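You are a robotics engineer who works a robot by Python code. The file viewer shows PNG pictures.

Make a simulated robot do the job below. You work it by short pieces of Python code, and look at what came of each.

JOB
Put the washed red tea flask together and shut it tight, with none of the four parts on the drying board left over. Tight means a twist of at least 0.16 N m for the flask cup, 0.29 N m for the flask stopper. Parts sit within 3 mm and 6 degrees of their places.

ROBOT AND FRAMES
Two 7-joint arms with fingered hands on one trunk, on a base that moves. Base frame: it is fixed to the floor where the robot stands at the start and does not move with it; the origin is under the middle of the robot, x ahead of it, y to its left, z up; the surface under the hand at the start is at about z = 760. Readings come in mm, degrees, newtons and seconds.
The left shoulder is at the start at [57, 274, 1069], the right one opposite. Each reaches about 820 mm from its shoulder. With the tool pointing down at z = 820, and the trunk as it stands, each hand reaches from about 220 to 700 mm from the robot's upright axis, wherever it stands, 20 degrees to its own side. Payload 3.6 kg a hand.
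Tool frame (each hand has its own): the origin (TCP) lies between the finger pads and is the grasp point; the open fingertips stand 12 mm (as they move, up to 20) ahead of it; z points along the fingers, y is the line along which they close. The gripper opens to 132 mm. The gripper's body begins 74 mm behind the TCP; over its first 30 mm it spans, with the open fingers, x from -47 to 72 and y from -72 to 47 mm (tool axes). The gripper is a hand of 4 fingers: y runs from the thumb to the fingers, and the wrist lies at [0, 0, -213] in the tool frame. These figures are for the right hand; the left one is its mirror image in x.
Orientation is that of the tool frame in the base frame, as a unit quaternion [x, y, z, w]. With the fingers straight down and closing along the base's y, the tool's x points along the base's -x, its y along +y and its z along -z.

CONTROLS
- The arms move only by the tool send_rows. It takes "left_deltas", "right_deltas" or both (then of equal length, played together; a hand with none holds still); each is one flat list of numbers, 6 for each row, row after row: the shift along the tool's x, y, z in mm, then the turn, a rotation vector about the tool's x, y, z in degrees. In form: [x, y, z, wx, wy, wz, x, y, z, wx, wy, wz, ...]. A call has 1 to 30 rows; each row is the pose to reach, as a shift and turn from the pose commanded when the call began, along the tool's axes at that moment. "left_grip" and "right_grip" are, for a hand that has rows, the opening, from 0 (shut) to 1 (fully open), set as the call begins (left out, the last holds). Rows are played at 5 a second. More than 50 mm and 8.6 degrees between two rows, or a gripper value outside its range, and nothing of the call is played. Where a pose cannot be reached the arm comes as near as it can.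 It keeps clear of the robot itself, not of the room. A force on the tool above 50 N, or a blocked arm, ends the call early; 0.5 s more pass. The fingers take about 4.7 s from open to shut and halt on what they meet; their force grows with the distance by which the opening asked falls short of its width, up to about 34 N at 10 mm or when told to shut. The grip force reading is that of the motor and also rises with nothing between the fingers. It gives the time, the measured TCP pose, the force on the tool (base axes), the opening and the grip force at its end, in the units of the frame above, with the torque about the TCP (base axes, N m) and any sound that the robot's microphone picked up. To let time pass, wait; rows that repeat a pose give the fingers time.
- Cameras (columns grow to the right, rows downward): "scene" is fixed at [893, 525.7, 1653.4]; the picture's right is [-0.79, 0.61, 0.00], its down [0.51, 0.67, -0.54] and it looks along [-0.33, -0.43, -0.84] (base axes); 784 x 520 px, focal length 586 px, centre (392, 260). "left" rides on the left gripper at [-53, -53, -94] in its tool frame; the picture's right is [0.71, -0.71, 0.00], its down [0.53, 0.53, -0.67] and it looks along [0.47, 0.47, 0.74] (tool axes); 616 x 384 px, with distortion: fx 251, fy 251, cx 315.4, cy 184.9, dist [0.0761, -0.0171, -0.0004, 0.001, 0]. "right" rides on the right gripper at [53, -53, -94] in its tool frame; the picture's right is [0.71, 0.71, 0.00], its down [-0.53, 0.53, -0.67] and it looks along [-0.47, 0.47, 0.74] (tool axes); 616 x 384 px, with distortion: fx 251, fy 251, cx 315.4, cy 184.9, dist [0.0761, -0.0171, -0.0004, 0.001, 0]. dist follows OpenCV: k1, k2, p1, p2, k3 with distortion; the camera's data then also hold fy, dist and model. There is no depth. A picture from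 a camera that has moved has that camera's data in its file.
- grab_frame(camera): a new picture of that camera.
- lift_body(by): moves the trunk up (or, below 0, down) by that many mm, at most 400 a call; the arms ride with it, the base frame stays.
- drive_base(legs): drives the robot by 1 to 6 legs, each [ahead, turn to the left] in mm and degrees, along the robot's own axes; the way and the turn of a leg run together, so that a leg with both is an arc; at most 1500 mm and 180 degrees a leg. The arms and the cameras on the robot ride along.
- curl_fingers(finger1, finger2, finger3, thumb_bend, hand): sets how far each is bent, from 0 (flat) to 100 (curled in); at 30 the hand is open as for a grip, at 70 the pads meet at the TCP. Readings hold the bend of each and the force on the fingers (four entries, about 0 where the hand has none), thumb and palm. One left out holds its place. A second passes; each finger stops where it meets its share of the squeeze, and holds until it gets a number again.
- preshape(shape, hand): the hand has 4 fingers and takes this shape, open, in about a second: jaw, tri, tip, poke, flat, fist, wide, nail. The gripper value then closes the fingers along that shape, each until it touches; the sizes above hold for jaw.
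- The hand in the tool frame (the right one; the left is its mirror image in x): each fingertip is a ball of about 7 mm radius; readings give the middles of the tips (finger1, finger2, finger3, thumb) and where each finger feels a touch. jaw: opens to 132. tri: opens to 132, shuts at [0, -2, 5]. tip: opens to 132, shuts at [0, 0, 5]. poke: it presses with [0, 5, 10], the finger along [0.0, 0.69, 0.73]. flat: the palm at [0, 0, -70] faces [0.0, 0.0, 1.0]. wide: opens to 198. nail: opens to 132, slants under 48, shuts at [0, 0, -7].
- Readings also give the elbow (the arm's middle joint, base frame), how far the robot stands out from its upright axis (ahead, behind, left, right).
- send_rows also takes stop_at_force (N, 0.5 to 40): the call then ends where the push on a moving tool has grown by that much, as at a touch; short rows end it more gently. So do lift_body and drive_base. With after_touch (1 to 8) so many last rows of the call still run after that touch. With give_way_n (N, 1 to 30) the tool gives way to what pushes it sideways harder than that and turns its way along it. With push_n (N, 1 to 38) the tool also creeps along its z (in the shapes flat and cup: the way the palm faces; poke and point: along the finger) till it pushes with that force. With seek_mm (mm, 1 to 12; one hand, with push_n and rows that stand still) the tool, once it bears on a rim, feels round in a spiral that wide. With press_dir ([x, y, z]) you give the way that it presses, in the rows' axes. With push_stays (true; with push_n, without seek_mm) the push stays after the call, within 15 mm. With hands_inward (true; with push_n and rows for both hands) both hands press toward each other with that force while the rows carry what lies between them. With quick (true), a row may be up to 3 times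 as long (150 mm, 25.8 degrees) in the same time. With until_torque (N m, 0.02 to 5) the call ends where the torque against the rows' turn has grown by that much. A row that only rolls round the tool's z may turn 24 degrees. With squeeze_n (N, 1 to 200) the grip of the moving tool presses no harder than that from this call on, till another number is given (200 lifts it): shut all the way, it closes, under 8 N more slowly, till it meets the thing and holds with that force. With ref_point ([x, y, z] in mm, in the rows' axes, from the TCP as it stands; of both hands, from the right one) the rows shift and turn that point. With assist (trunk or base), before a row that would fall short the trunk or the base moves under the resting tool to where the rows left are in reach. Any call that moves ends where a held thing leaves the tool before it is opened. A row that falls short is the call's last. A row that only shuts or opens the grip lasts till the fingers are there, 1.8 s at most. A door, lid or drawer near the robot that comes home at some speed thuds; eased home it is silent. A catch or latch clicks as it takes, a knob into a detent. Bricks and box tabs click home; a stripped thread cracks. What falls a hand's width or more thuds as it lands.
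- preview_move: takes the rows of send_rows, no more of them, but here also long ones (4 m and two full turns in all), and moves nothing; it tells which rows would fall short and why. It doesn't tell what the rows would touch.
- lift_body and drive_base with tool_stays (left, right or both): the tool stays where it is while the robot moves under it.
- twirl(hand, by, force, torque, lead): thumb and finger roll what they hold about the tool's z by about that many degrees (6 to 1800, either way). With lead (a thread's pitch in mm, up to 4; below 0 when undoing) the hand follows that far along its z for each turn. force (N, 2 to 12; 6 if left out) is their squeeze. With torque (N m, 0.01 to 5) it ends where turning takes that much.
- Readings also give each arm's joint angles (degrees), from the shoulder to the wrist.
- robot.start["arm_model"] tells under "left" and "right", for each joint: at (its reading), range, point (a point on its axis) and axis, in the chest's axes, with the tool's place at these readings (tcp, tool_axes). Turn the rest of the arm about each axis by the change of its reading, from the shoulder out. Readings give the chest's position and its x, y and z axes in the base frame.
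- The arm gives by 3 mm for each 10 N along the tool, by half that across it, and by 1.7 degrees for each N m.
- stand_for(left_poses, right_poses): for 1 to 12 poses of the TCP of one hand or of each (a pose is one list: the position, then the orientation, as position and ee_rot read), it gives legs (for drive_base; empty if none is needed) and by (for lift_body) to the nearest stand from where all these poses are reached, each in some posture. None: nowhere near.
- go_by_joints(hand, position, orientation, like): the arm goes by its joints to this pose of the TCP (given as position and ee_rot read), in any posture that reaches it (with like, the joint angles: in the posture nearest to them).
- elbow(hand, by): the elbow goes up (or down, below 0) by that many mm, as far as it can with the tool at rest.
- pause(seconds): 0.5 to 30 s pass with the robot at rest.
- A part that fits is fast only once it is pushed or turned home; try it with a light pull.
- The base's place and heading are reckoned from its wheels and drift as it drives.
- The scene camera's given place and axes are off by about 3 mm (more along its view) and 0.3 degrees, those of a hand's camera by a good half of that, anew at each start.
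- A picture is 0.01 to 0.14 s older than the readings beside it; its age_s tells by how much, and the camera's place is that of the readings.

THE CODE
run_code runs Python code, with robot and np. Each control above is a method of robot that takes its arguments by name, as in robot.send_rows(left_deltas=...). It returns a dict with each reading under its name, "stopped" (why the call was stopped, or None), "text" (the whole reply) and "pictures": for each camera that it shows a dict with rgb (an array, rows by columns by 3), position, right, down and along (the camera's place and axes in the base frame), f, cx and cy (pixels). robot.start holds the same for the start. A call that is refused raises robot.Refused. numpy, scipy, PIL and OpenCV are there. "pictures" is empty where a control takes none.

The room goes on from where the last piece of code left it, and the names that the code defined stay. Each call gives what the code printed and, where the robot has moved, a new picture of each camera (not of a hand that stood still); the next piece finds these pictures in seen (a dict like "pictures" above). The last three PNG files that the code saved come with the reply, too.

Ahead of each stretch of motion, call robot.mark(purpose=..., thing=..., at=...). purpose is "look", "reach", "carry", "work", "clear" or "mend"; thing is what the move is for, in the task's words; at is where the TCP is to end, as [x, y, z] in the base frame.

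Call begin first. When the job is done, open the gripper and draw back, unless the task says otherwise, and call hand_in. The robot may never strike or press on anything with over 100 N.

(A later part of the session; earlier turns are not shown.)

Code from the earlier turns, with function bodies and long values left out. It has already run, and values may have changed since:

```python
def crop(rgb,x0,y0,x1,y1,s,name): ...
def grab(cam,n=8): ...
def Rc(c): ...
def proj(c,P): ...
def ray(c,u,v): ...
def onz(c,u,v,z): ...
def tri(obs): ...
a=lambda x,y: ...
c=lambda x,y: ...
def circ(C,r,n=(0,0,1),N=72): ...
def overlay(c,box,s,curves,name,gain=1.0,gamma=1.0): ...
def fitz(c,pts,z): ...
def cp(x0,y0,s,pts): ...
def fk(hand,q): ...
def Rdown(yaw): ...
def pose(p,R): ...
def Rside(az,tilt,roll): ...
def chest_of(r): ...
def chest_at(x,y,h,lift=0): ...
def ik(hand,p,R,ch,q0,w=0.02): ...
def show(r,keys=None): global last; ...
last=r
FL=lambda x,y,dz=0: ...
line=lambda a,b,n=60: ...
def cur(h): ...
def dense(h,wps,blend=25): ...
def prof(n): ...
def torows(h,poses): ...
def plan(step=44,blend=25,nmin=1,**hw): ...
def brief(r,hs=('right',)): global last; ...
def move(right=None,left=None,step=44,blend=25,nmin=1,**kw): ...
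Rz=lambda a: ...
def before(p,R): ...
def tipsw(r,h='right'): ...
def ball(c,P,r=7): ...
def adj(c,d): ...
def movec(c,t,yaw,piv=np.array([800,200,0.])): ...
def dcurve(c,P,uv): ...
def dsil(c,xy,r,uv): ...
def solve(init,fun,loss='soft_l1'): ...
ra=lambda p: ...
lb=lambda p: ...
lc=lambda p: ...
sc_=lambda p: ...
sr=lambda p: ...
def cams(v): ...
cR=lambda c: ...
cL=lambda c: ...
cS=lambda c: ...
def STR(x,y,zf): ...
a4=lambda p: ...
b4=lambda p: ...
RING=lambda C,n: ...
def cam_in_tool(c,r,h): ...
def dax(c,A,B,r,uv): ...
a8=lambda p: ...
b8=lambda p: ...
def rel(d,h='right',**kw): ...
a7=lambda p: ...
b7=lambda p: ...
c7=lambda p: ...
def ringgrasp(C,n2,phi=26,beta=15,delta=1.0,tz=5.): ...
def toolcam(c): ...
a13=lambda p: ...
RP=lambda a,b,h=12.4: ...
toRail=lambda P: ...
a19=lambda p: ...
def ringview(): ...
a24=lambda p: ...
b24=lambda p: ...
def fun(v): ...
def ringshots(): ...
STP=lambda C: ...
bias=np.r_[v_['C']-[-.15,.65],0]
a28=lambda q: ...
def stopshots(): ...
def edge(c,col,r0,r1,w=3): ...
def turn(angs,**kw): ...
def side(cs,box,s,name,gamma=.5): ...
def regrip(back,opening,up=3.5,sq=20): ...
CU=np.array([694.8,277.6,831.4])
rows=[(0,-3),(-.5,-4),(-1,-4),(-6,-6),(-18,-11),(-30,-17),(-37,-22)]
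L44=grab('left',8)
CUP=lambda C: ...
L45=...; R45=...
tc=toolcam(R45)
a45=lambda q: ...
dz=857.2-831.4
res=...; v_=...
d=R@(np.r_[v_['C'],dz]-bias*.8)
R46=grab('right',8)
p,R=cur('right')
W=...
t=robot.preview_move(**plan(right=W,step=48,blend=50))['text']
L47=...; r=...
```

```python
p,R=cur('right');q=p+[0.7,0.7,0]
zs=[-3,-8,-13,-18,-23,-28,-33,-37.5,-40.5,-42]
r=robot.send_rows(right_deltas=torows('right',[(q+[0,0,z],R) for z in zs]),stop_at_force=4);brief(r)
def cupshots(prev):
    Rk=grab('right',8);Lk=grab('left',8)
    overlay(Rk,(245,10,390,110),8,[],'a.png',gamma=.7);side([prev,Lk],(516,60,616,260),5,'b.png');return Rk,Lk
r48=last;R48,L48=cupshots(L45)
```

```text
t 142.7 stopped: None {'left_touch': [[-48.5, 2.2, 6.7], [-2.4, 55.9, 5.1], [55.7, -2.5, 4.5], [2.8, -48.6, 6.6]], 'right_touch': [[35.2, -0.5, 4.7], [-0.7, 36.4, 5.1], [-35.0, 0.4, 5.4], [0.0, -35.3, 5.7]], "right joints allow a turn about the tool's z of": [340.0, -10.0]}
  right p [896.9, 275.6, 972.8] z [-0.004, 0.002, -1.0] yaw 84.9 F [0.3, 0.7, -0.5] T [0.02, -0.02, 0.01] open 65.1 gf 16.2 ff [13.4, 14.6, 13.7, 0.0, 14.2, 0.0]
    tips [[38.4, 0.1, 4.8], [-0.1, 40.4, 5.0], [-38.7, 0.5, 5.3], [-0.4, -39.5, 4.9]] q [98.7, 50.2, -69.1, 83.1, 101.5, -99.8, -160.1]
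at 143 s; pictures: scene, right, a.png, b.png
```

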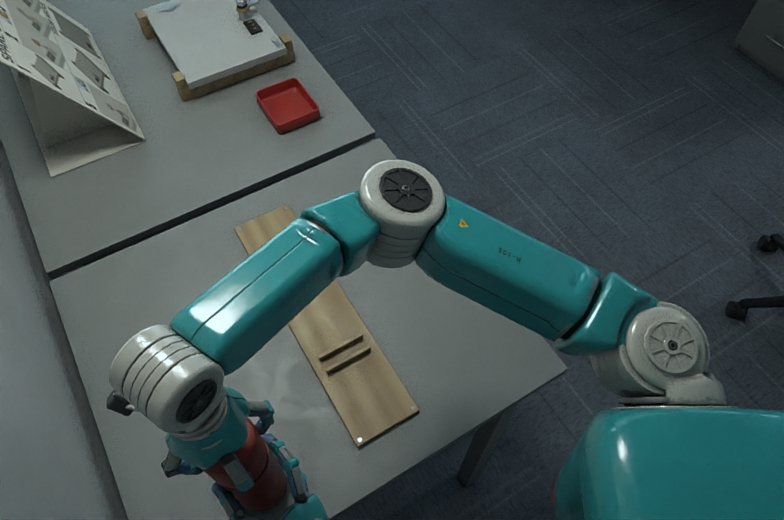

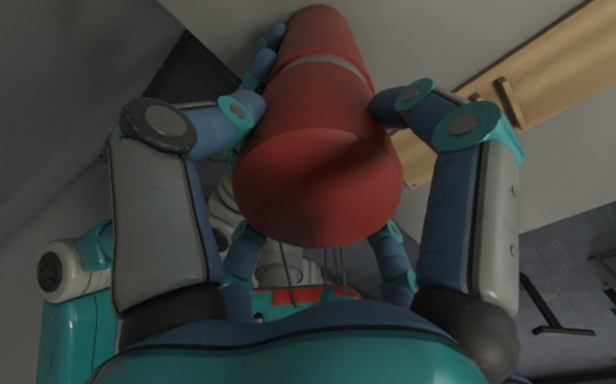

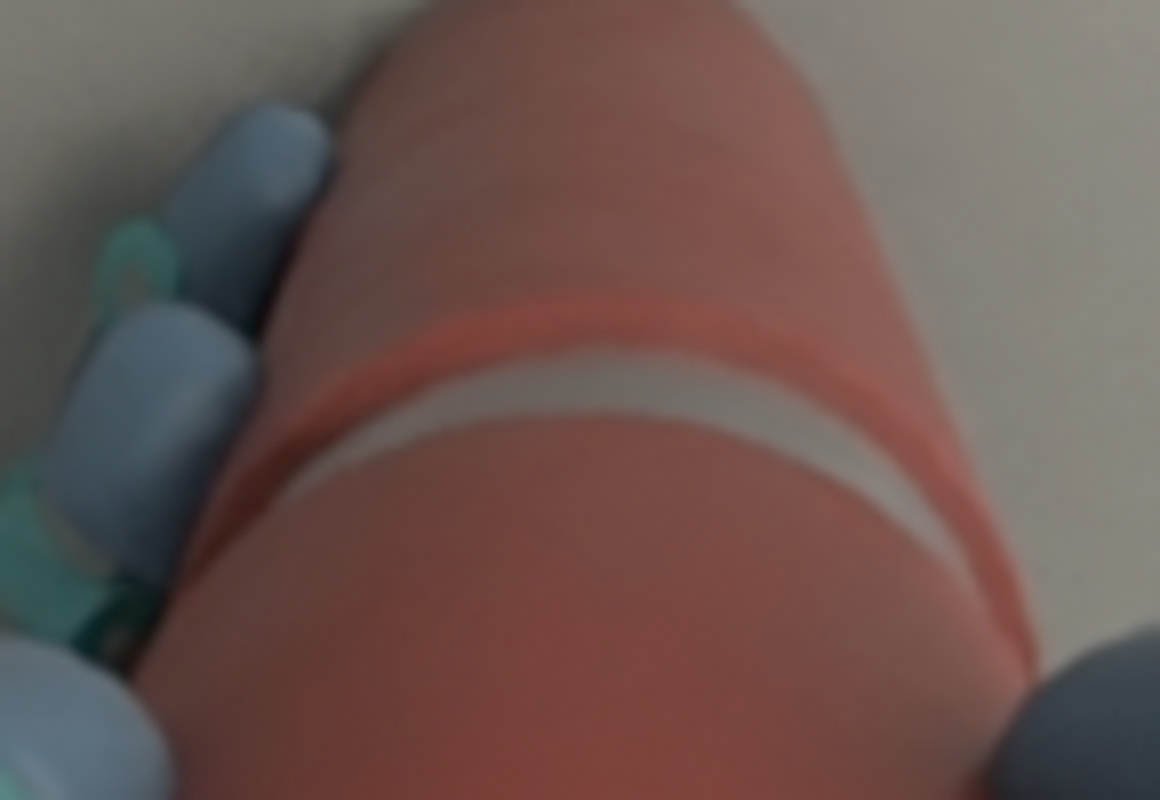

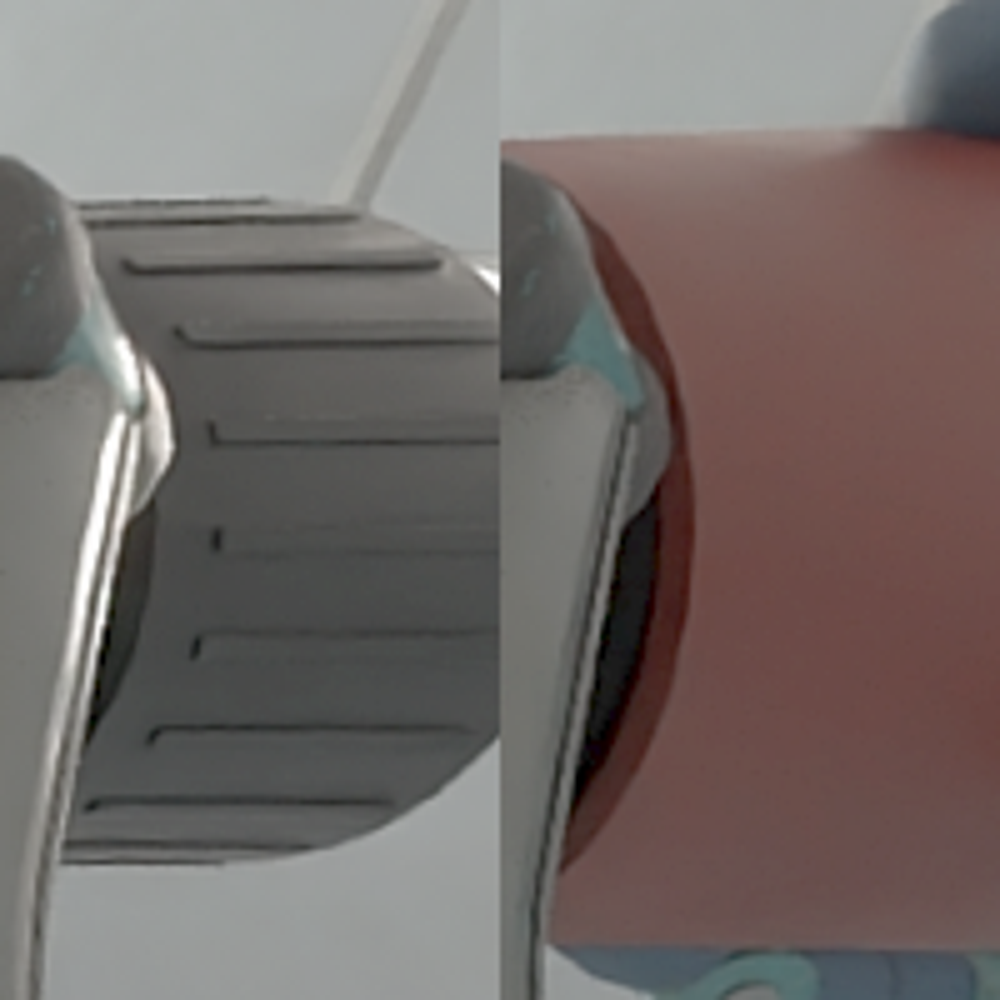

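```python
def colcross(c,cols,r0,r1):
    A=[];B=[]
    for u in cols:
        g=c['rgb'][r0:r1,u].astype(float);s=g[:,1]/g[:,0];i=s.argmax()
        lo=np.median(np.r_[s[max(i-14,0):max(i-7,1)],s[i+7:i+14]]);h=(s[i]+lo)/2
        if s[i]-lo<.15: continue
        j=i
        while j>0 and s[j]>h:j-=1
        k=i
        while k<len(s)-1 and s[k]>h:k+=1
        A.append((u,r0+j+(h-s[j])/(s[j+1]-s[j])));B.append((u,r0+k-(h-s[k])/(s[k-1]-s[k])))
    return A,B
A,B=colcross(R48,range(288,356,2),45,85);tc=toolcam(R48)
vf,_,res=solve(dict(C=[0,0]),lambda v:[dcurve(tc,circ([*v['C'],61.5],32.2),A)]);print(vf,res.fun.std())
vc,_,res=solve(dict(C=[0,0]),lambda v:[dcurve(tc,circ([*v['C'],44],35.4),B)]);print(vc,res.fun.std())
dd=vf['C']-vc['C'];print('lateral',dd@[.707,.707],'toward cam',dd@[.707,-.707]);p,R=cur('right');print(R@np.r_[dd,0])
def edg(c,col,r0,r1,ch):
    g=c['rgb'][r0:r1,col-2:col+3].astype(float).mean(1);s=g[:,1] if ch==0 else g[:,2]/g[:,0]*100;d=np.abs(np.diff(s));i=d.argmax();k=np.arange(max(i-1,0),min(i+2,len(d)));return (col,r0+.5+(d[k]*k).sum()/d[k].sum())
e45=[edg(L45,u,95,102,0) for u in(540,555)]+[edg(L45,u,230,240,0) for u in(540,555)]
e48=[edg(L48,u,80,95,0) for u in(540,555)]+[edg(L48,u,243,255,1) for u in(540,555)]
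e47=[edg(L47,605,80,90,0),edg(L47,596,244,252,1)]
for e,rr in((e45,30.0),(e47,35.4),(e48,35.4)): print(np.round(e,1).tolist(),solve(dict(C=[896,274]),lambda v:[dsil(L45,v['C'],rr,e)])[0])
eb=[edg(L48,u,82,96,0) for u in(270,380)]+[edg(L48,u,234,247,0) for u in(300,370)];print(solve(dict(C=[896,274]),lambda v:[dsil(L45,v['C'],35.5,eb)])[0])
```

```text
{'C': array([2.71, 0.3 ])} 0.310940494577875
{'C': array([0.34, 0.38])} 0.14137182742814972
lateral 1.628165463764904 toward cam 1.730005935691433
[-0.14 -2.37 -0.  ]
[[540.0, 99.5], [555.0, 99.7], [540.0, 232.4], [555.0, 232.4]] {'C': array([897.92, 275.22])}
[[605.0, 86.2], [596.0, 246.4]] {'C': array([897.22, 274.94])}
[[540.0, 86.5], [555.0, 86.3], [540.0, 249.3], [555.0, 249.5]] {'C': array([898.54, 278.37])}
{'C': array([897.8, 275.4])}
at 143 s; pictures: none, as the robot has not moved
```

```python
def cupoff(Rk,Lk):
    p,R=cur('right');A,B=colcross(Rk,range(288,356,2),45,85);tc=toolcam(Rk)
    try:
        vf=solve(dict(C=[0,0]),lambda v:[dcurve(tc,circ([*v['C'],p[2]-911.3],32.2),A)])[0];dd=vf['C']-vc['C'];print('right cam: lateral',round(dd@[.707,.707],2),R@np.r_[dd,0])
    except Exception as ex: print('no band')
    e=[edg(Lk,u,80,91,0) for u in(540,555)]+[edg(Lk,u,240,255,1) for u in(540,555)]
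    eb=[edg(Lk,u,82,96,0) for u in(270,380)]+[edg(Lk,u,234,247,0) for u in(300,370)]
    c=solve(dict(C=[896,274]),lambda v:[dsil(L45,v['C'],35.4,e)])[0]['C'];b=solve(dict(C=[896,274]),lambda v:[dsil(L45,v['C'],35.5,eb)])[0]['C'];print('left cam: cup',c,'body',b,'shift',b-c)
r=rel([-0.4,-2.3,-2],step=3)
r49=last;R49,L49=cupshots(L48);cupoff(R49,L49)
```

```text
t 143.6 stopped: None {'left_touch': [[-49.6, 2.7, 6.4], [-1.5, 56.5, 4.9], [56.4, -2.9, 5.1], [2.6, -49.0, 6.0]], 'right_touch': [[34.9, 0.4, 5.2], [-0.3, 35.6, 5.6], [-35.1, 0.2, 5.4], [-0.4, -35.0, 4.8]], "right joints allow a turn about the tool's z of": [340.0, -10.0]}
  right p [896.3, 273.2, 970.8] z [-0.004, 0.002, -1.0] yaw 84.9 F [0.8, 0.5, -1.0] T [-0.01, 0.03, 0.0] open 65.1 gf 16.2 ff [13.4, 14.5, 13.9, 0.2, 14.2, 0.0]
    tips [[38.4, 0.1, 4.8], [-0.1, 40.4, 5.0], [-38.7, 0.5, 5.3], [-0.4, -39.5, 4.9]] q [98.4, 50.4, -69.1, 82.9, 101.3, -99.7, -160.6]
right cam: lateral -0.39 [ 0.51 -0.   -0.  ]
left cam: cup [898.02 275.65] body [897.81 275.38] shift [-0.21 -0.26]
at 144 s; pictures: scene, right, a.png, b.png
```

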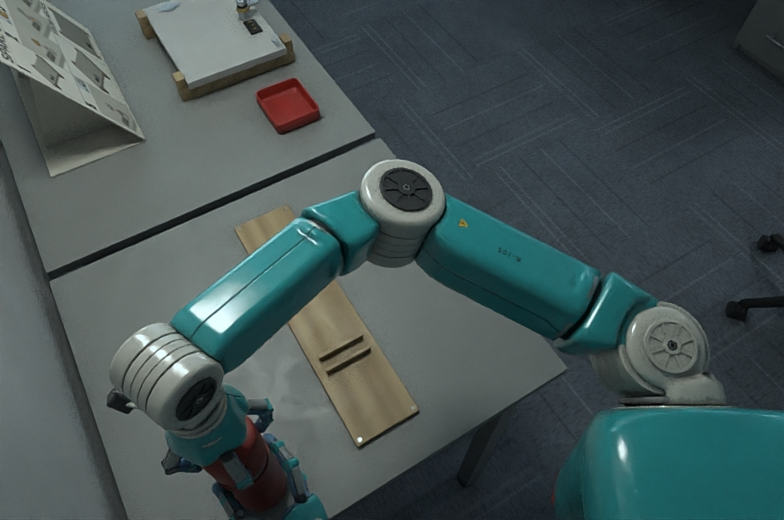

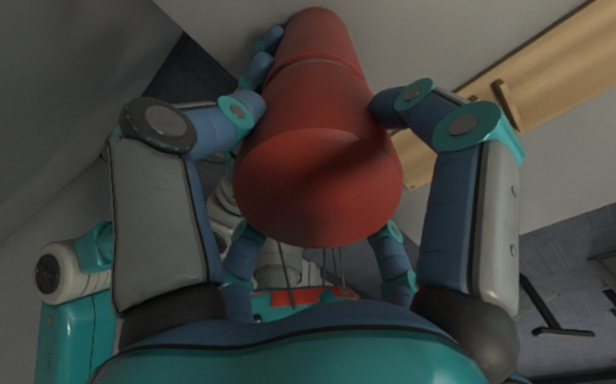

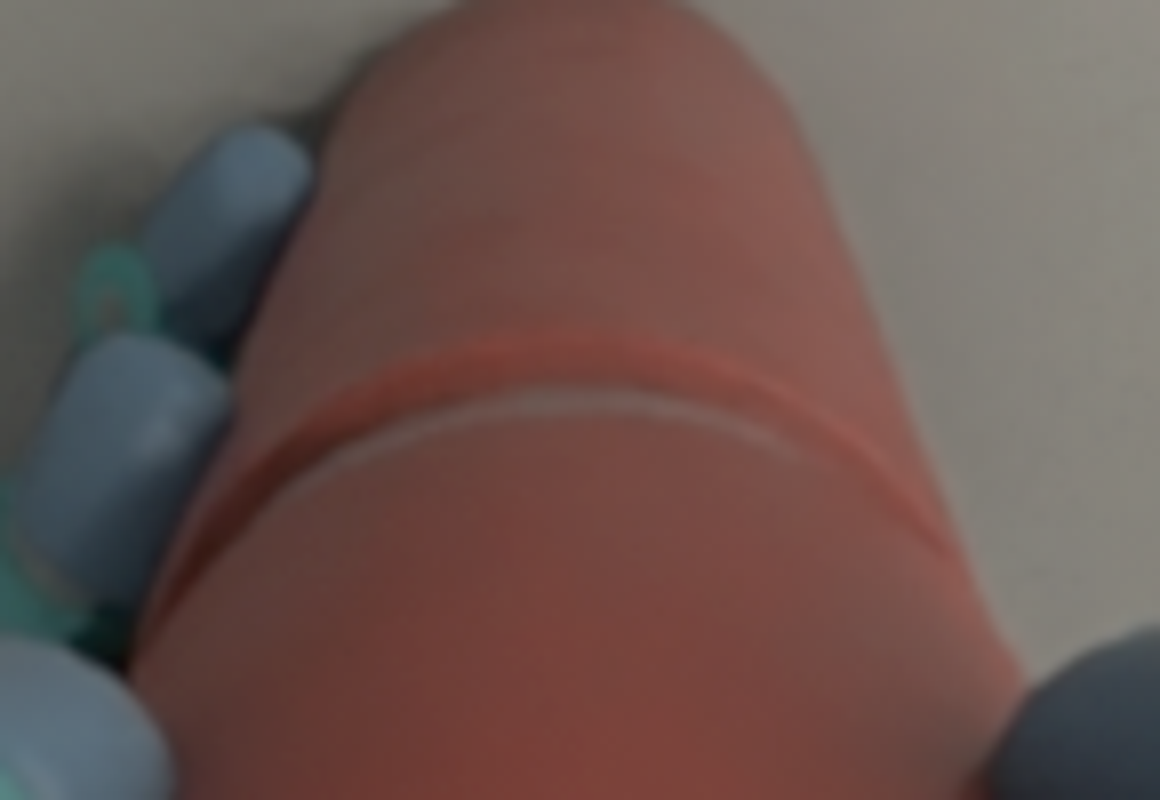

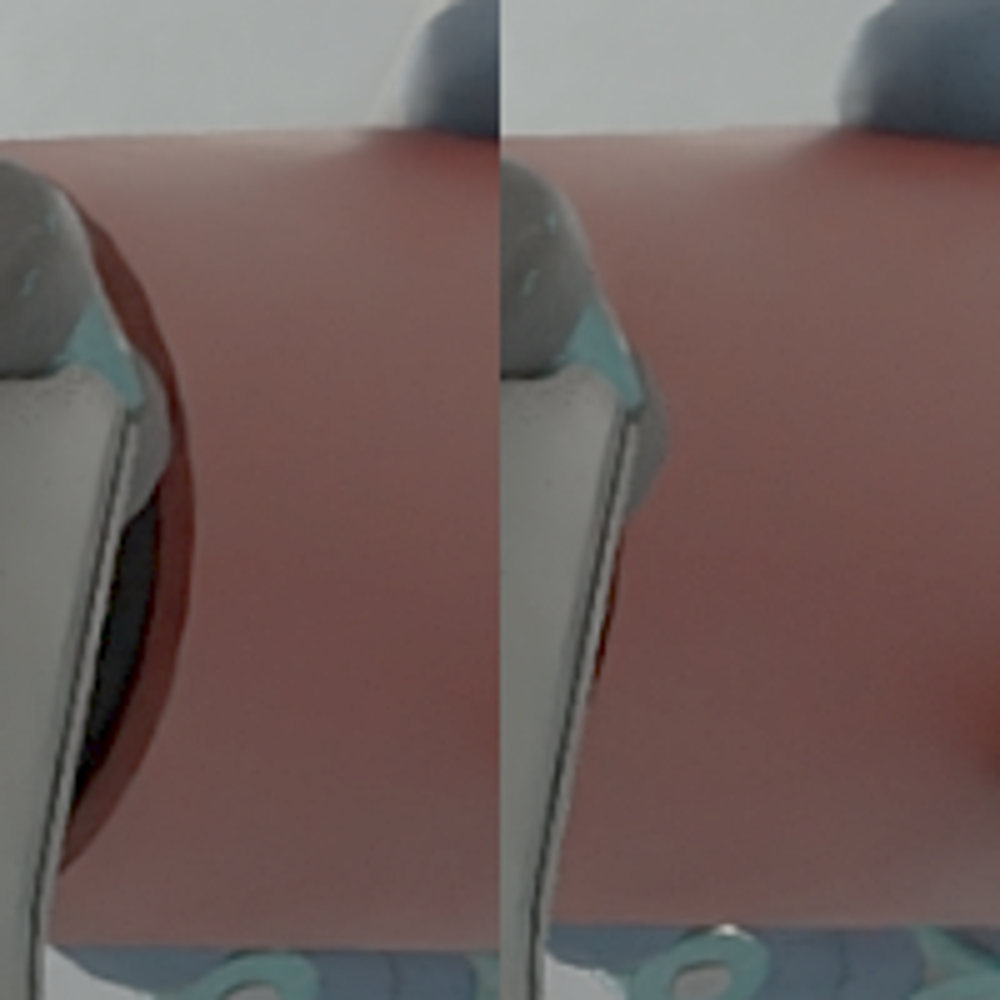

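```python
p,R=cur('right')
r=robot.send_rows(right_deltas=torows('right',[(p+[.15,0,0],R)]*7),push_n=5);brief(r);print(r['left_force'],r['left_torque'])
r50=last;R50,L50=cupshots(L49);cupoff(R50,L50)
```

```text
t 145.5 stopped: None {'left_mean force': [-0.03, -0.35, 1.56], 'left_touch': [[-49.4, 2.5, 6.3], [-2.2, 56.2, 5.6], [55.8, -2.7, 5.5], [3.0, -48.7, 5.6]], 'right_mean force': [-0.06, 0.31, 1.41], 'right_touch': [[34.8, -0.2, 5.1], [0.0, 35.7, 4.8], [-34.9, -0.7, 4.7], [0.2, -35.1, 5.5]], "right joints allow a turn about the tool's z of": [340.0, -10.0]}
  right p [895.9, 273.8, 962.1] z [0.0, 0.0, -1.0] yaw 84.9 F [-0.6, 0.0, 5.0] T [0.02, -0.07, -0.01] open 65.1 gf 15.9 ff [13.8, 14.8, 14.4, 0.0, 14.7, 0.0]
    tips [[38.4, 0.1, 4.8], [-0.1, 40.4, 5.0], [-38.7, 0.5, 5.3], [-0.4, -39.5, 4.9]] q [97.2, 50.4, -69.2, 84.0, 100.5, -98.5, -160.0]
[0.4, -1.1, 1.7] [0.04, -0.01, -0.03]
right cam: lateral 4.68 [  3.04 -10.94   0.  ]
left cam: cup [898.21 276.65] body [897.92 275.49] shift [-0.29 -1.15]
at 146 s; pictures: scene, right, a.png, b.png
```

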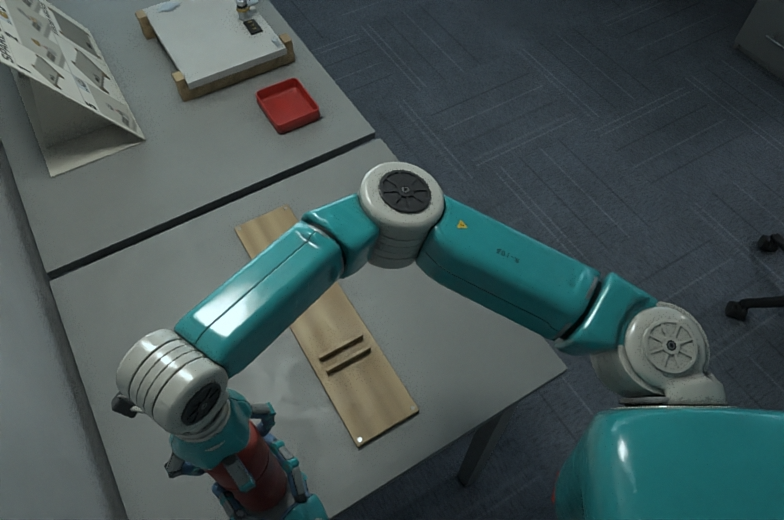

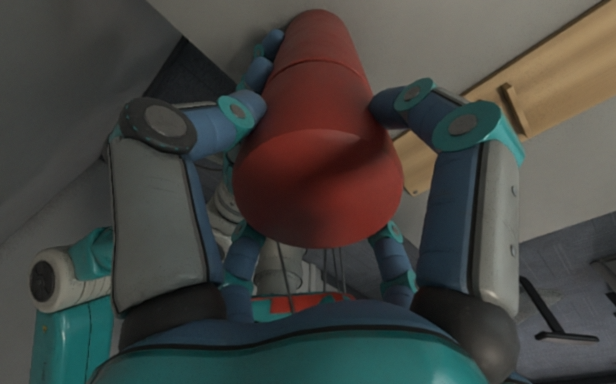

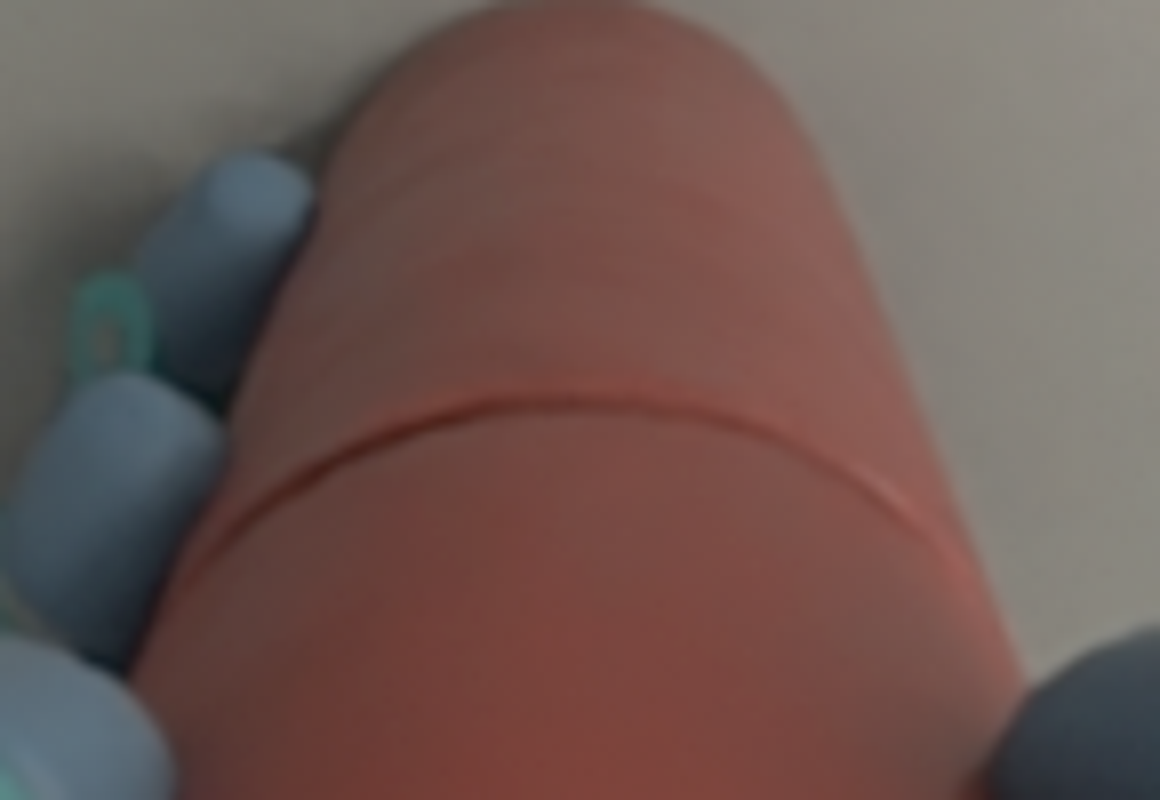

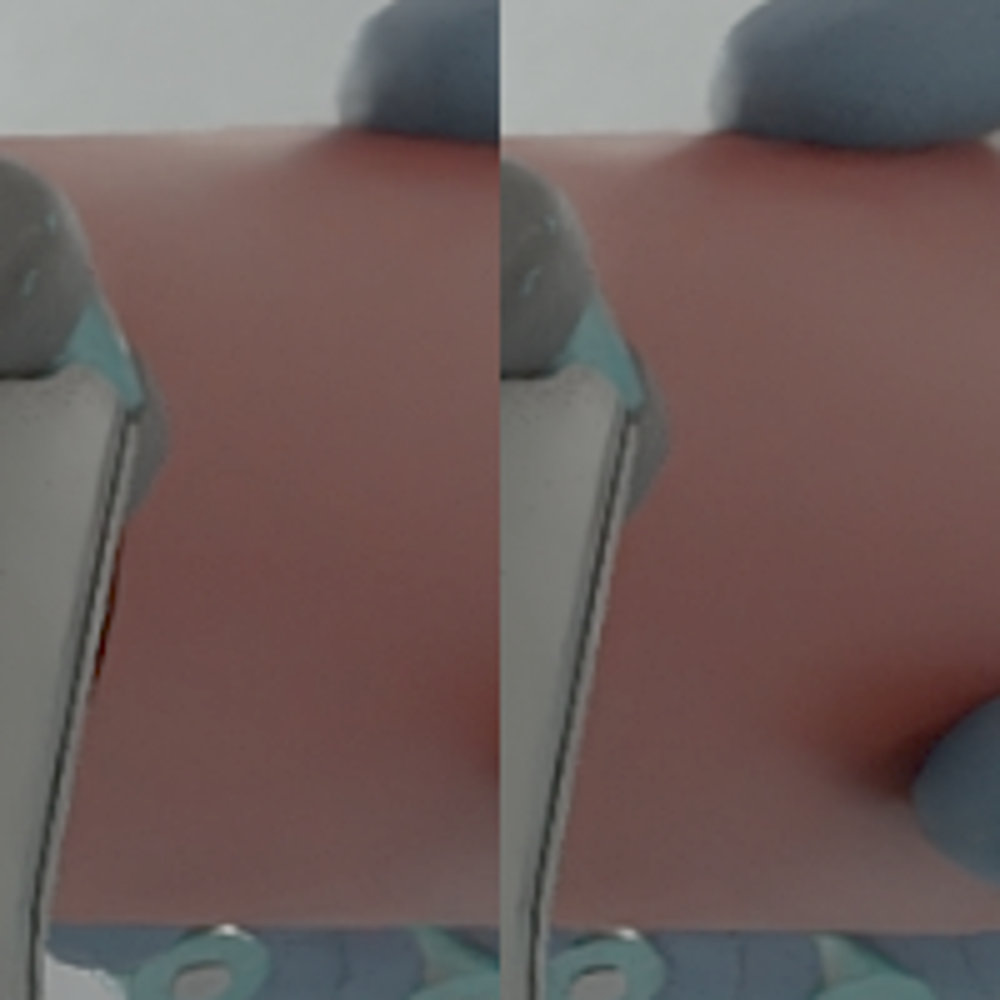

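```python
robot.mark(purpose='work',thing='flask cup',at=[896,274,956])
r=turn(np.cumsum([5,9]+[11.4]*26+[9,5]),push_n=3.5,until_torque=0.12,ref_point=[0,0.4,0],squeeze_n=6)
r51=last;R51,L51=cupshots(L50)
```

```text
t 152.0 stopped: None {'left_touch': [[-48.9, 2.3, 6.2], [-2.1, 56.0, 5.2], [55.7, -3.6, 3.9], [2.8, -49.0, 6.3]], 'right_touch': [[34.8, -0.5, 5.0], [0.3, 35.7, 5.2], [-34.9, 0.2, 5.9], [0.1, -34.8, 4.8]], "right joints allow a turn about the tool's z of": [10.0, -330.0]}
  right p [896.2, 274.9, 955.9] z [0.0, -0.0, -1.0] yaw 120.4 F [-1.7, 0.2, 1.8] T [-0.01, -0.04, 0.02] open 66.1 gf 6.2 ff [4.8, 5.3, 5.5, 0.1, 5.1, 0.0]
    tips [[39.1, 0.5, 4.5], [-0.1, 40.4, 5.0], [-39.5, 0.2, 5.3], [-0.4, -39.5, 4.9]] q [101.9, 51.8, -77.6, 84.4, 105.2, -93.3, 163.5]
  left F [1.1, -0.7, 1.2] T [0.05, -0.02, -0.05] [19.7, 19.7, 15.4, 0.0, 16.4, 0.0]
at 152 s; pictures: scene, right, a.png, b.png
```

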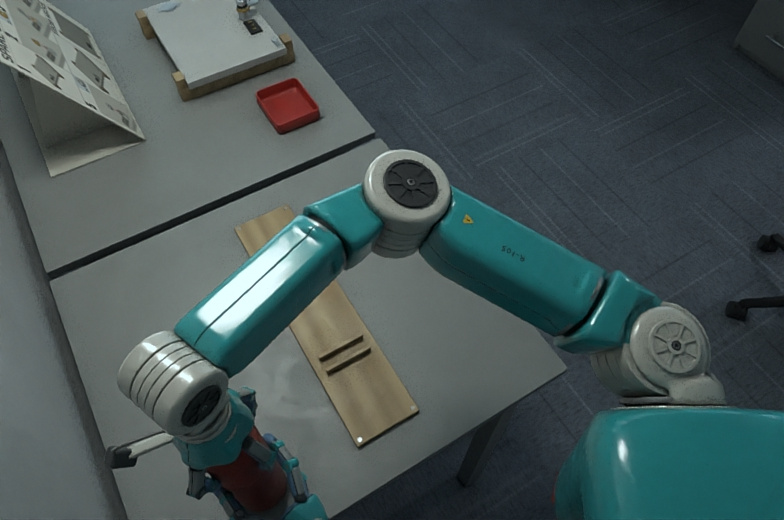

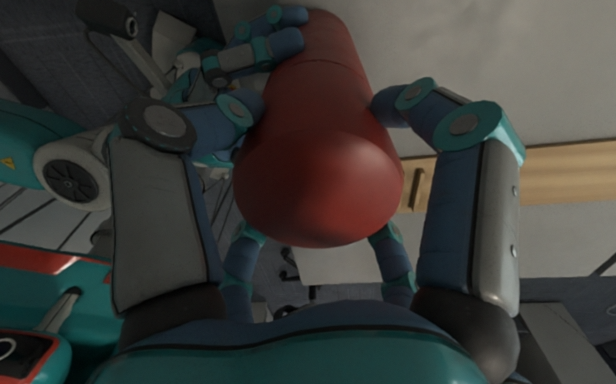

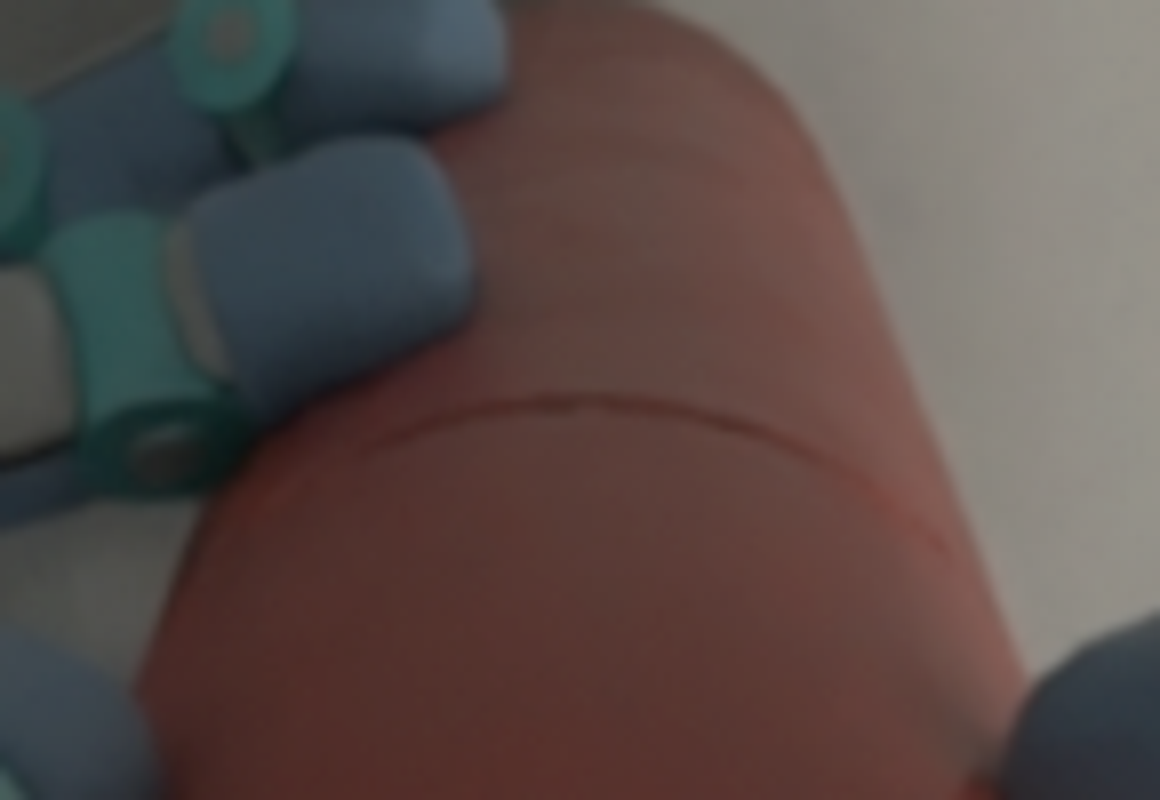

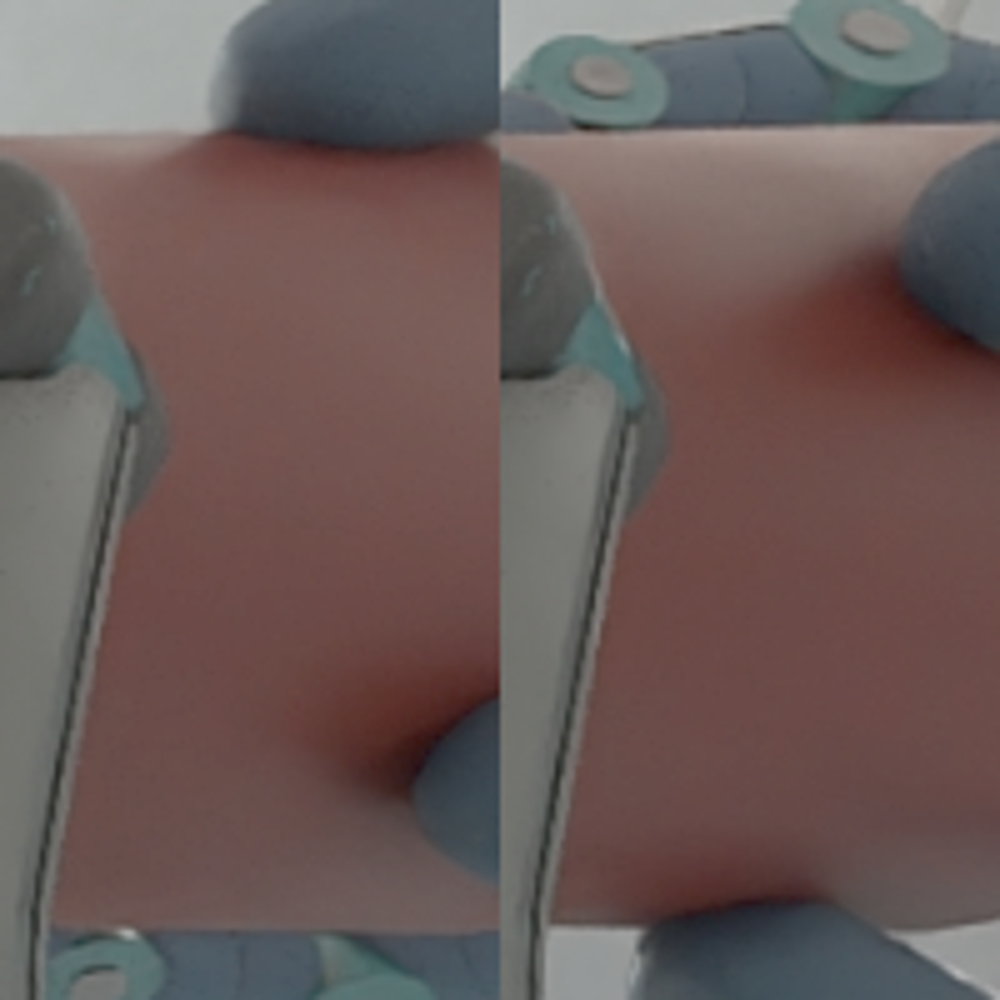

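```python
angs=[0,0,0]+list(np.cumsum([12]+[23.2]*8+[12]))
r=robot.send_rows(right_deltas=[float(x) for a in angs for x in(0,0,-1.5,0,0,-a)],right_grip=80/132,squeeze_n=12);brief(r)
assert r['stopped'] is None and max(r['right_finger forces'])<1
r=robot.send_rows(right_deltas=[0.]*6,right_grip=0,squeeze_n=9);brief(r)
t=np.array(r['right_fingertips']);ref=[float((t[0,0]+t[2,0])*.4),float((t[1,1]+t[3,1])*.4),0.];print(ref)
assert r['right_grip_force']>4
r=turn(np.cumsum([4]+[7.2]*28+[4]),push_n=3.5,until_torque=0.12,ref_point=ref,squeeze_n=6)
r52=last;R52,L52=cupshots(L51)
```

```text
t 155.1 stopped: None {'left_touch': [[-48.7, 2.3, 6.6], [-1.2, 55.6, 5.3], [55.7, -3.0, 4.4], [3.6, -49.0, 6.2]], "right joints allow a turn about the tool's z of": [220.0, -120.0]}
  right p [897.0, 274.8, 956.8] z [0.001, 0.004, -1.0] yaw -29.8 F [0.0, 0.0, 0.4] T [0.02, -0.01, -0.01] open 79.5 gf 0.1 ff [0.0, 0.0, 0.0, 0.0, 0.1, 0.0]
    tips [[47.3, 0.2, 4.6], [-0.2, 47.4, 5.0], [-47.3, 0.2, 4.7], [0.0, -45.5, 5.1]] q [94.7, 49.7, -65.7, 84.1, 98.3, -100.4, -45.0]
t 156.6 stopped: None {'left_mean force': [0.14, -0.27, 1.49], 'left_touch': [[-48.7, 0.9, 6.0], [-1.7, 56.1, 4.6], [56.5, -3.1, 3.8], [2.8, -48.9, 5.9]], 'right_mean force': [-0.22, -0.14, 0.23], 'right_touch': [[36.8, 0.2, 5.3], [0.9, 36.1, 4.7], [-34.4, -0.6, 5.2], [0.8, -35.6, 4.7]], "right joints allow a turn about the tool's z of": [220.0, -120.0]}
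  right p [897.3, 274.8, 956.7] z [-0.001, 0.002, -1.0] yaw -29.9 F [0.0, 0.4, 0.0] T [0.04, 0.01, -0.04] open 67.6 gf 9.3 ff [8.1, 7.8, 7.6, 0.0, 8.0, 0.0]
    tips [[40.7, 0.6, 4.2], [-0.3, 39.5, 4.8], [-38.9, 0.3, 4.4], [-0.1, -39.9, 4.5]] q [94.8, 49.6, -65.7, 84.1, 98.3, -100.4, -44.9]
[0.7200000000000017, -0.15999999999999945, 0.0]
t 163.1 stopped: stopped in row 30 (right hand): the torque grew by the amount asked; the commanded pose is now the measured one {'left_touch': [[-49.4, 2.1, 6.0], [-2.0, 55.9, 3.7], [57.2, -3.0, 4.2], [2.6, -48.6, 5.5]], 'right_touch': [[37.2, 0.2, 4.8], [1.0, 36.6, 5.0], [-34.1, -0.8, 4.8], [1.8, -36.2, 5.3]], "right joints allow a turn about the tool's z of": [10.0, -320.0], 'stopped in row 30 (right hand)': 'the torque grew by the amount asked; the commanded pose is now the measured one'}
  right p [894.9, 275.3, 955.7] z [-0.002, 0.001, -1.0] yaw 129.3 F [-0.8, -0.1, 1.5] T [-0.05, -0.04, -0.15] open 67.6 gf 6.0 ff [5.9, 6.2, 5.1, 0.0, 5.3, 0.0]
    tips [[40.7, 0.6, 4.2], [-0.3, 39.5, 4.8], [-38.9, 0.3, 4.4], [0.1, -40.8, 5.0]] q [96.3, 50.5, -68.8, 84.8, 99.9, -98.4, 156.1]
  left F [0.6, 1.1, 1.6] T [0.11, 0.01, 0.11] [20.1, 20.4, 15.7, 0.1, 16.4, 0.1]
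at 163 s; pictures: scene, right, a.png, b.png
```

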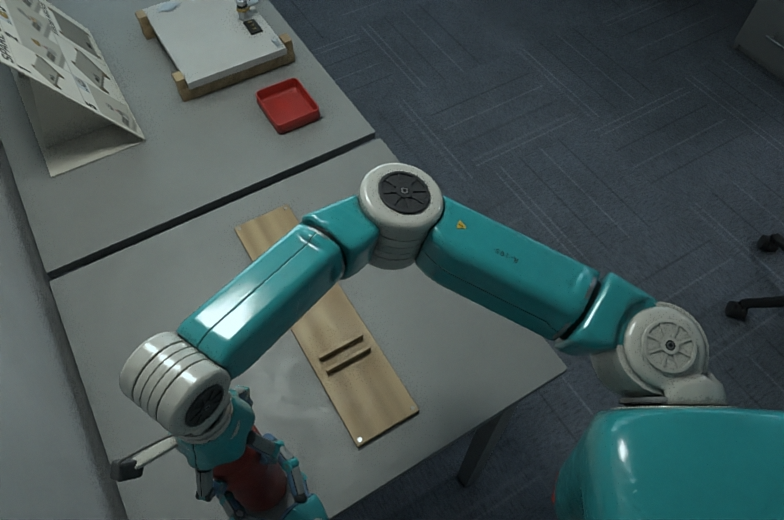

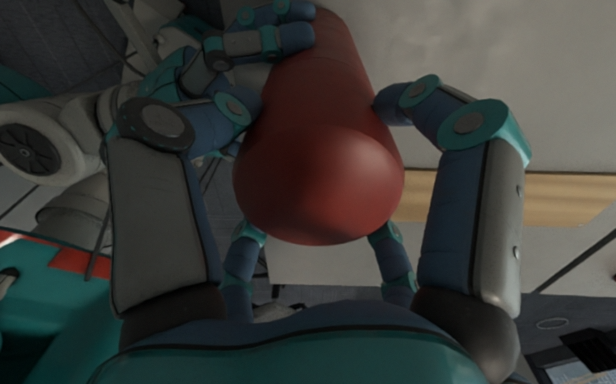

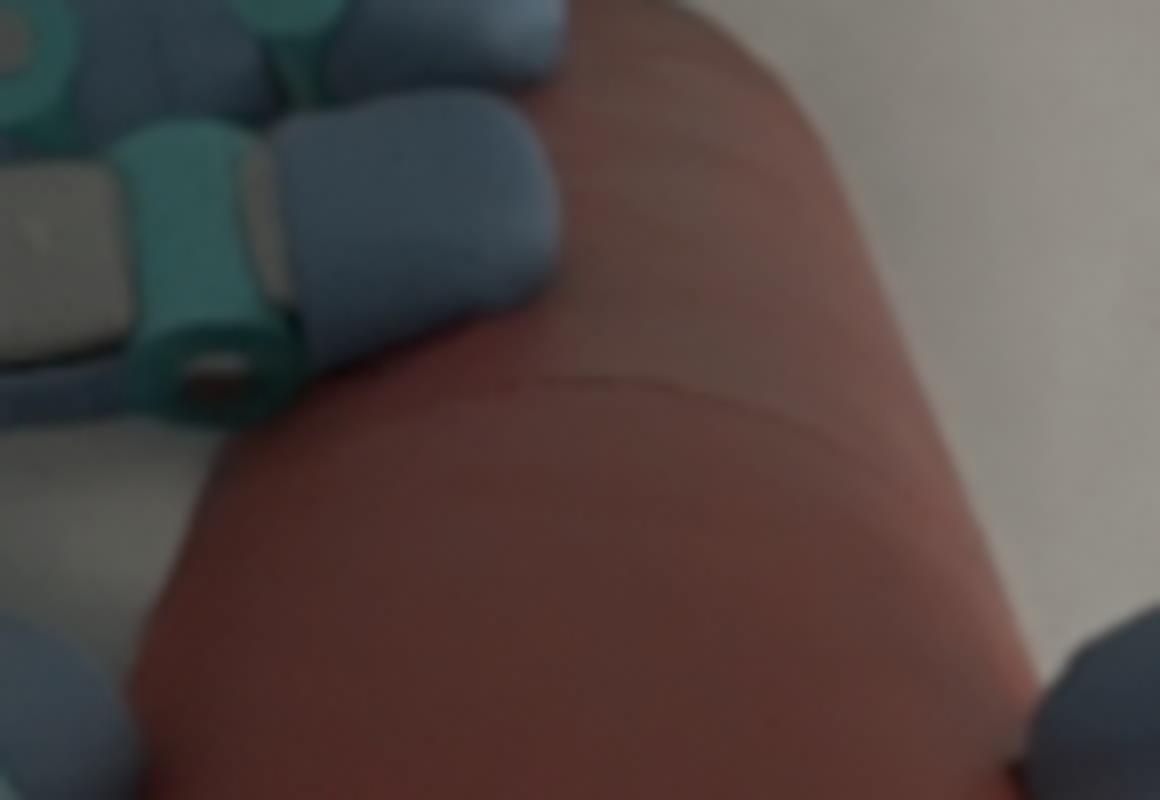

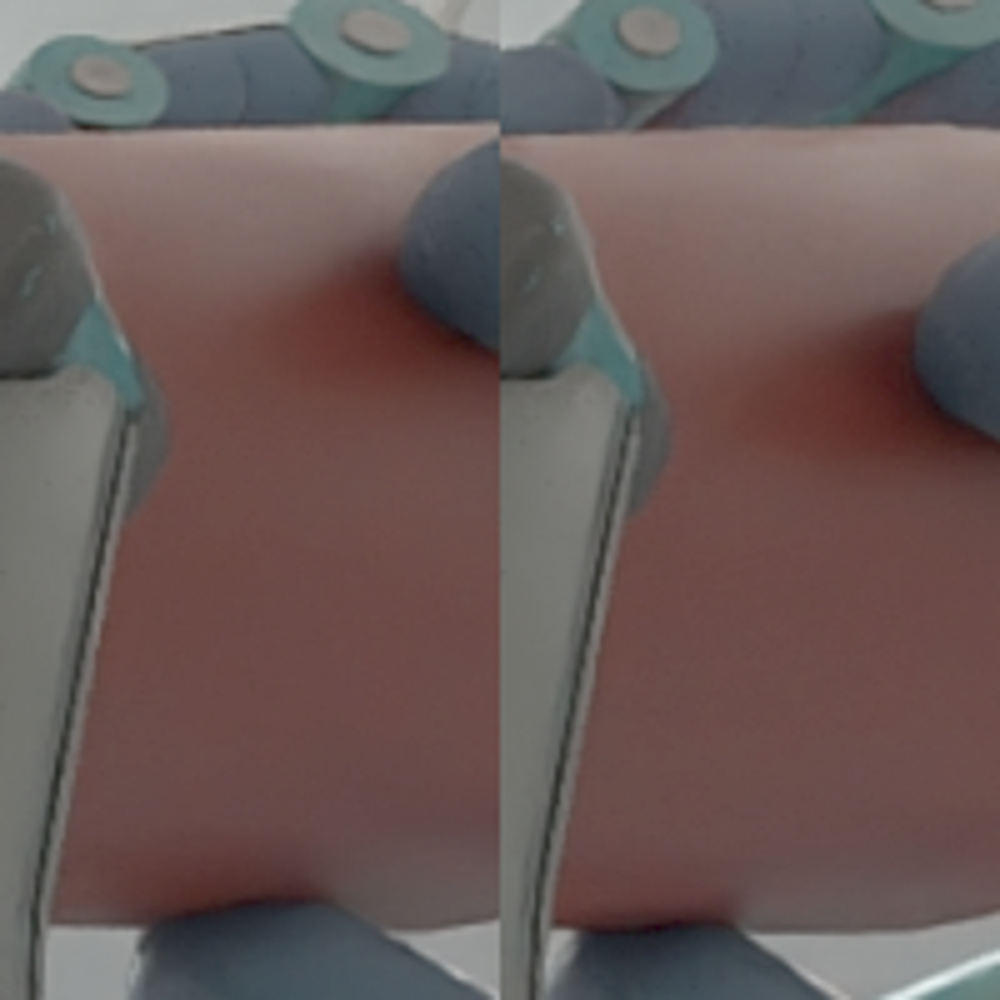

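```python
r=turn([1,2,3,4,5],ref_point=ref,squeeze_n=9)
print([l for l in r['text'].split('\n') if 'sound' in l or 'crack' in l])
```

```text
t 164.6 stopped: None {'left_touch': [[-48.5, 2.0, 5.8], [-1.5, 56.2, 5.6], [56.1, -3.4, 4.5], [3.5, -49.0, 6.4]], 'right_touch': [[36.7, -0.5, 5.4], [0.9, 36.4, 5.7], [-34.9, 1.5, 5.7], [0.0, -35.3, 5.3]], "right joints allow a turn about the tool's z of": [10.0, -330.0]}
  right p [894.4, 275.5, 955.6] z [0.001, 0.002, -1.0] yaw 124.7 F [0.4, -0.1, 1.5] T [-0.02, -0.03, 0.21] open 67.2 gf 9.2 ff [7.6, 7.7, 7.3, 0.0, 8.0, 0.1]
    tips [[40.7, 0.6, 4.2], [-0.3, 39.5, 4.8], [-38.9, 0.3, 4.4], [0.3, -40.2, 5.0]] q [96.3, 50.7, -68.8, 85.1, 100.0, -98.2, 160.7]
  left F [0.0, -0.2, 1.4] T [0.1, -0.02, -0.19] [20.0, 20.2, 15.9, 0.1, 16.2, 0.0]
[]
at 165 s; pictures: scene, right
```

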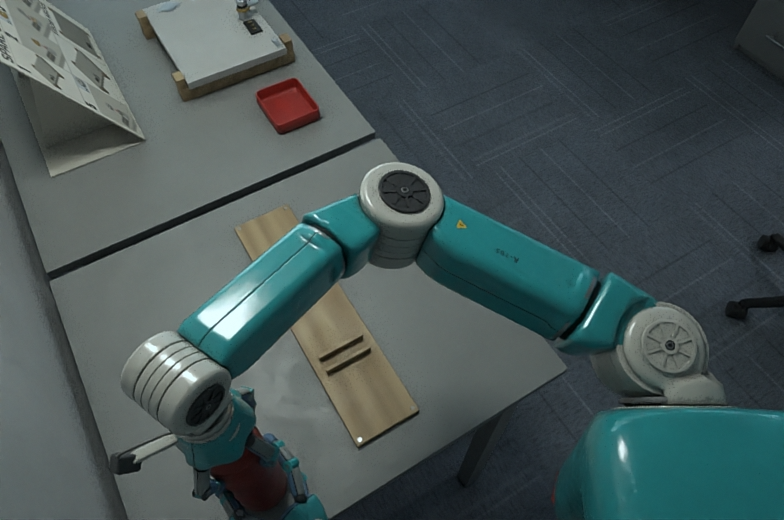

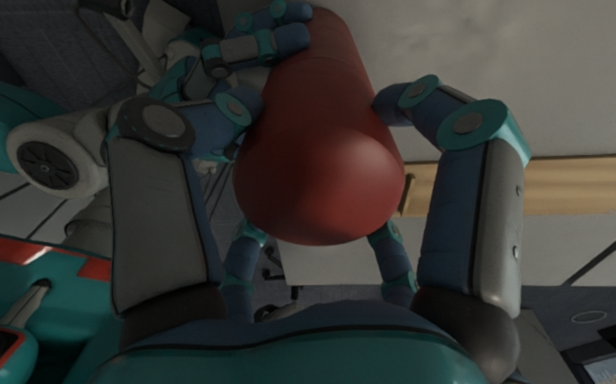

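```python
r=turn([1,2],ref_point=ref)
print([l for l in r['text'].split('\n') if 'sound' in l or 'crack' in l])
```

```text
t 165.5 stopped: None {'left_touch': [[-49.3, 1.8, 5.7], [-1.8, 56.3, 4.7], [57.4, -3.3, 4.1], [3.1, -48.7, 6.2]], 'right_touch': [[36.9, -0.7, 4.9], [0.9, 35.7, 4.3], [-35.0, 1.0, 5.3], [-0.6, -35.6, 5.8]], "right joints allow a turn about the tool's z of": [10.0, -330.0]}
  right p [894.7, 275.3, 955.6] z [-0.003, 0.004, -1.0] yaw 123.1 F [-0.9, 0.9, 1.0] T [-0.02, -0.04, 0.25] open 66.8 gf 8.3 ff [7.2, 8.0, 7.7, 0.0, 7.9, 0.0]
    tips [[40.7, 0.6, 4.2], [-0.3, 39.5, 4.8], [-38.9, 0.3, 4.4], [0.3, -40.2, 5.0]] q [96.3, 50.6, -68.9, 84.8, 100.1, -98.3, 162.1]
  left F [1.1, -0.9, 0.5] T [0.08, -0.03, -0.23] [20.1, 20.2, 15.5, 0.0, 16.1, 0.0]
[]
at 165 s; pictures: scene
```

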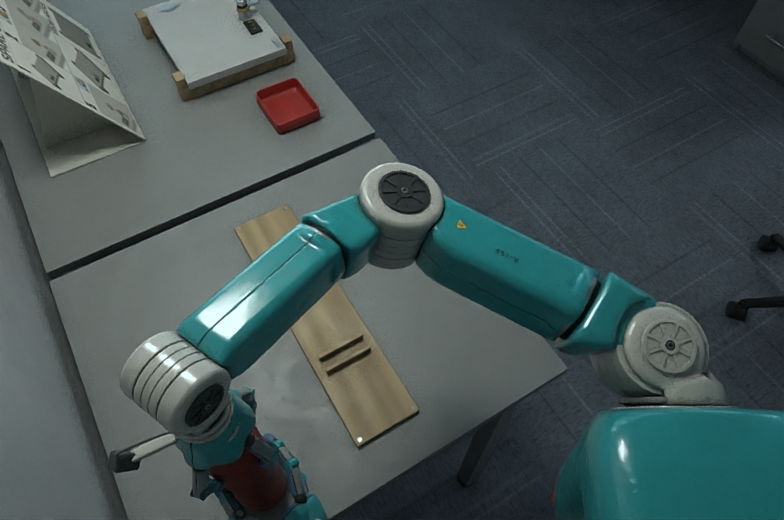

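```python
r=turn([1,2],ref_point=ref)
print([l for l in r['text'].split('\n') if 'sound' in l or 'crack' in l])
```

```text
t 166.4 stopped: None {'left_touch': [[-48.6, 2.8, 6.0], [-1.7, 56.1, 4.6], [58.0, -2.6, 4.5], [3.1, -48.9, 5.6]], 'right_touch': [[36.8, -1.8, 4.4], [1.4, 36.0, 5.0], [-34.9, 1.4, 5.4], [0.7, -36.8, 4.6]], "right joints allow a turn about the tool's z of": [10.0, -330.0]}
  right p [894.7, 275.5, 955.6] z [-0.002, 0.004, -1.0] yaw 120.9 F [-0.1, 0.1, 1.5] T [-0.02, -0.05, 0.24] open 66.8 gf 9.2 ff [7.6, 7.8, 7.8, 0.1, 7.7, 0.0]
    tips [[40.7, 0.6, 4.2], [-0.3, 39.5, 4.8], [-38.9, 0.3, 4.4], [0.3, -40.2, 5.0]] q [96.4, 50.6, -68.9, 84.9, 100.1, -98.2, 164.4]
  left F [1.2, -0.5, 0.2] T [0.06, 0.01, -0.25] [20.2, 20.0, 15.4, 0.0, 15.9, 0.0]
[]
at 166 s; pictures: scene
```

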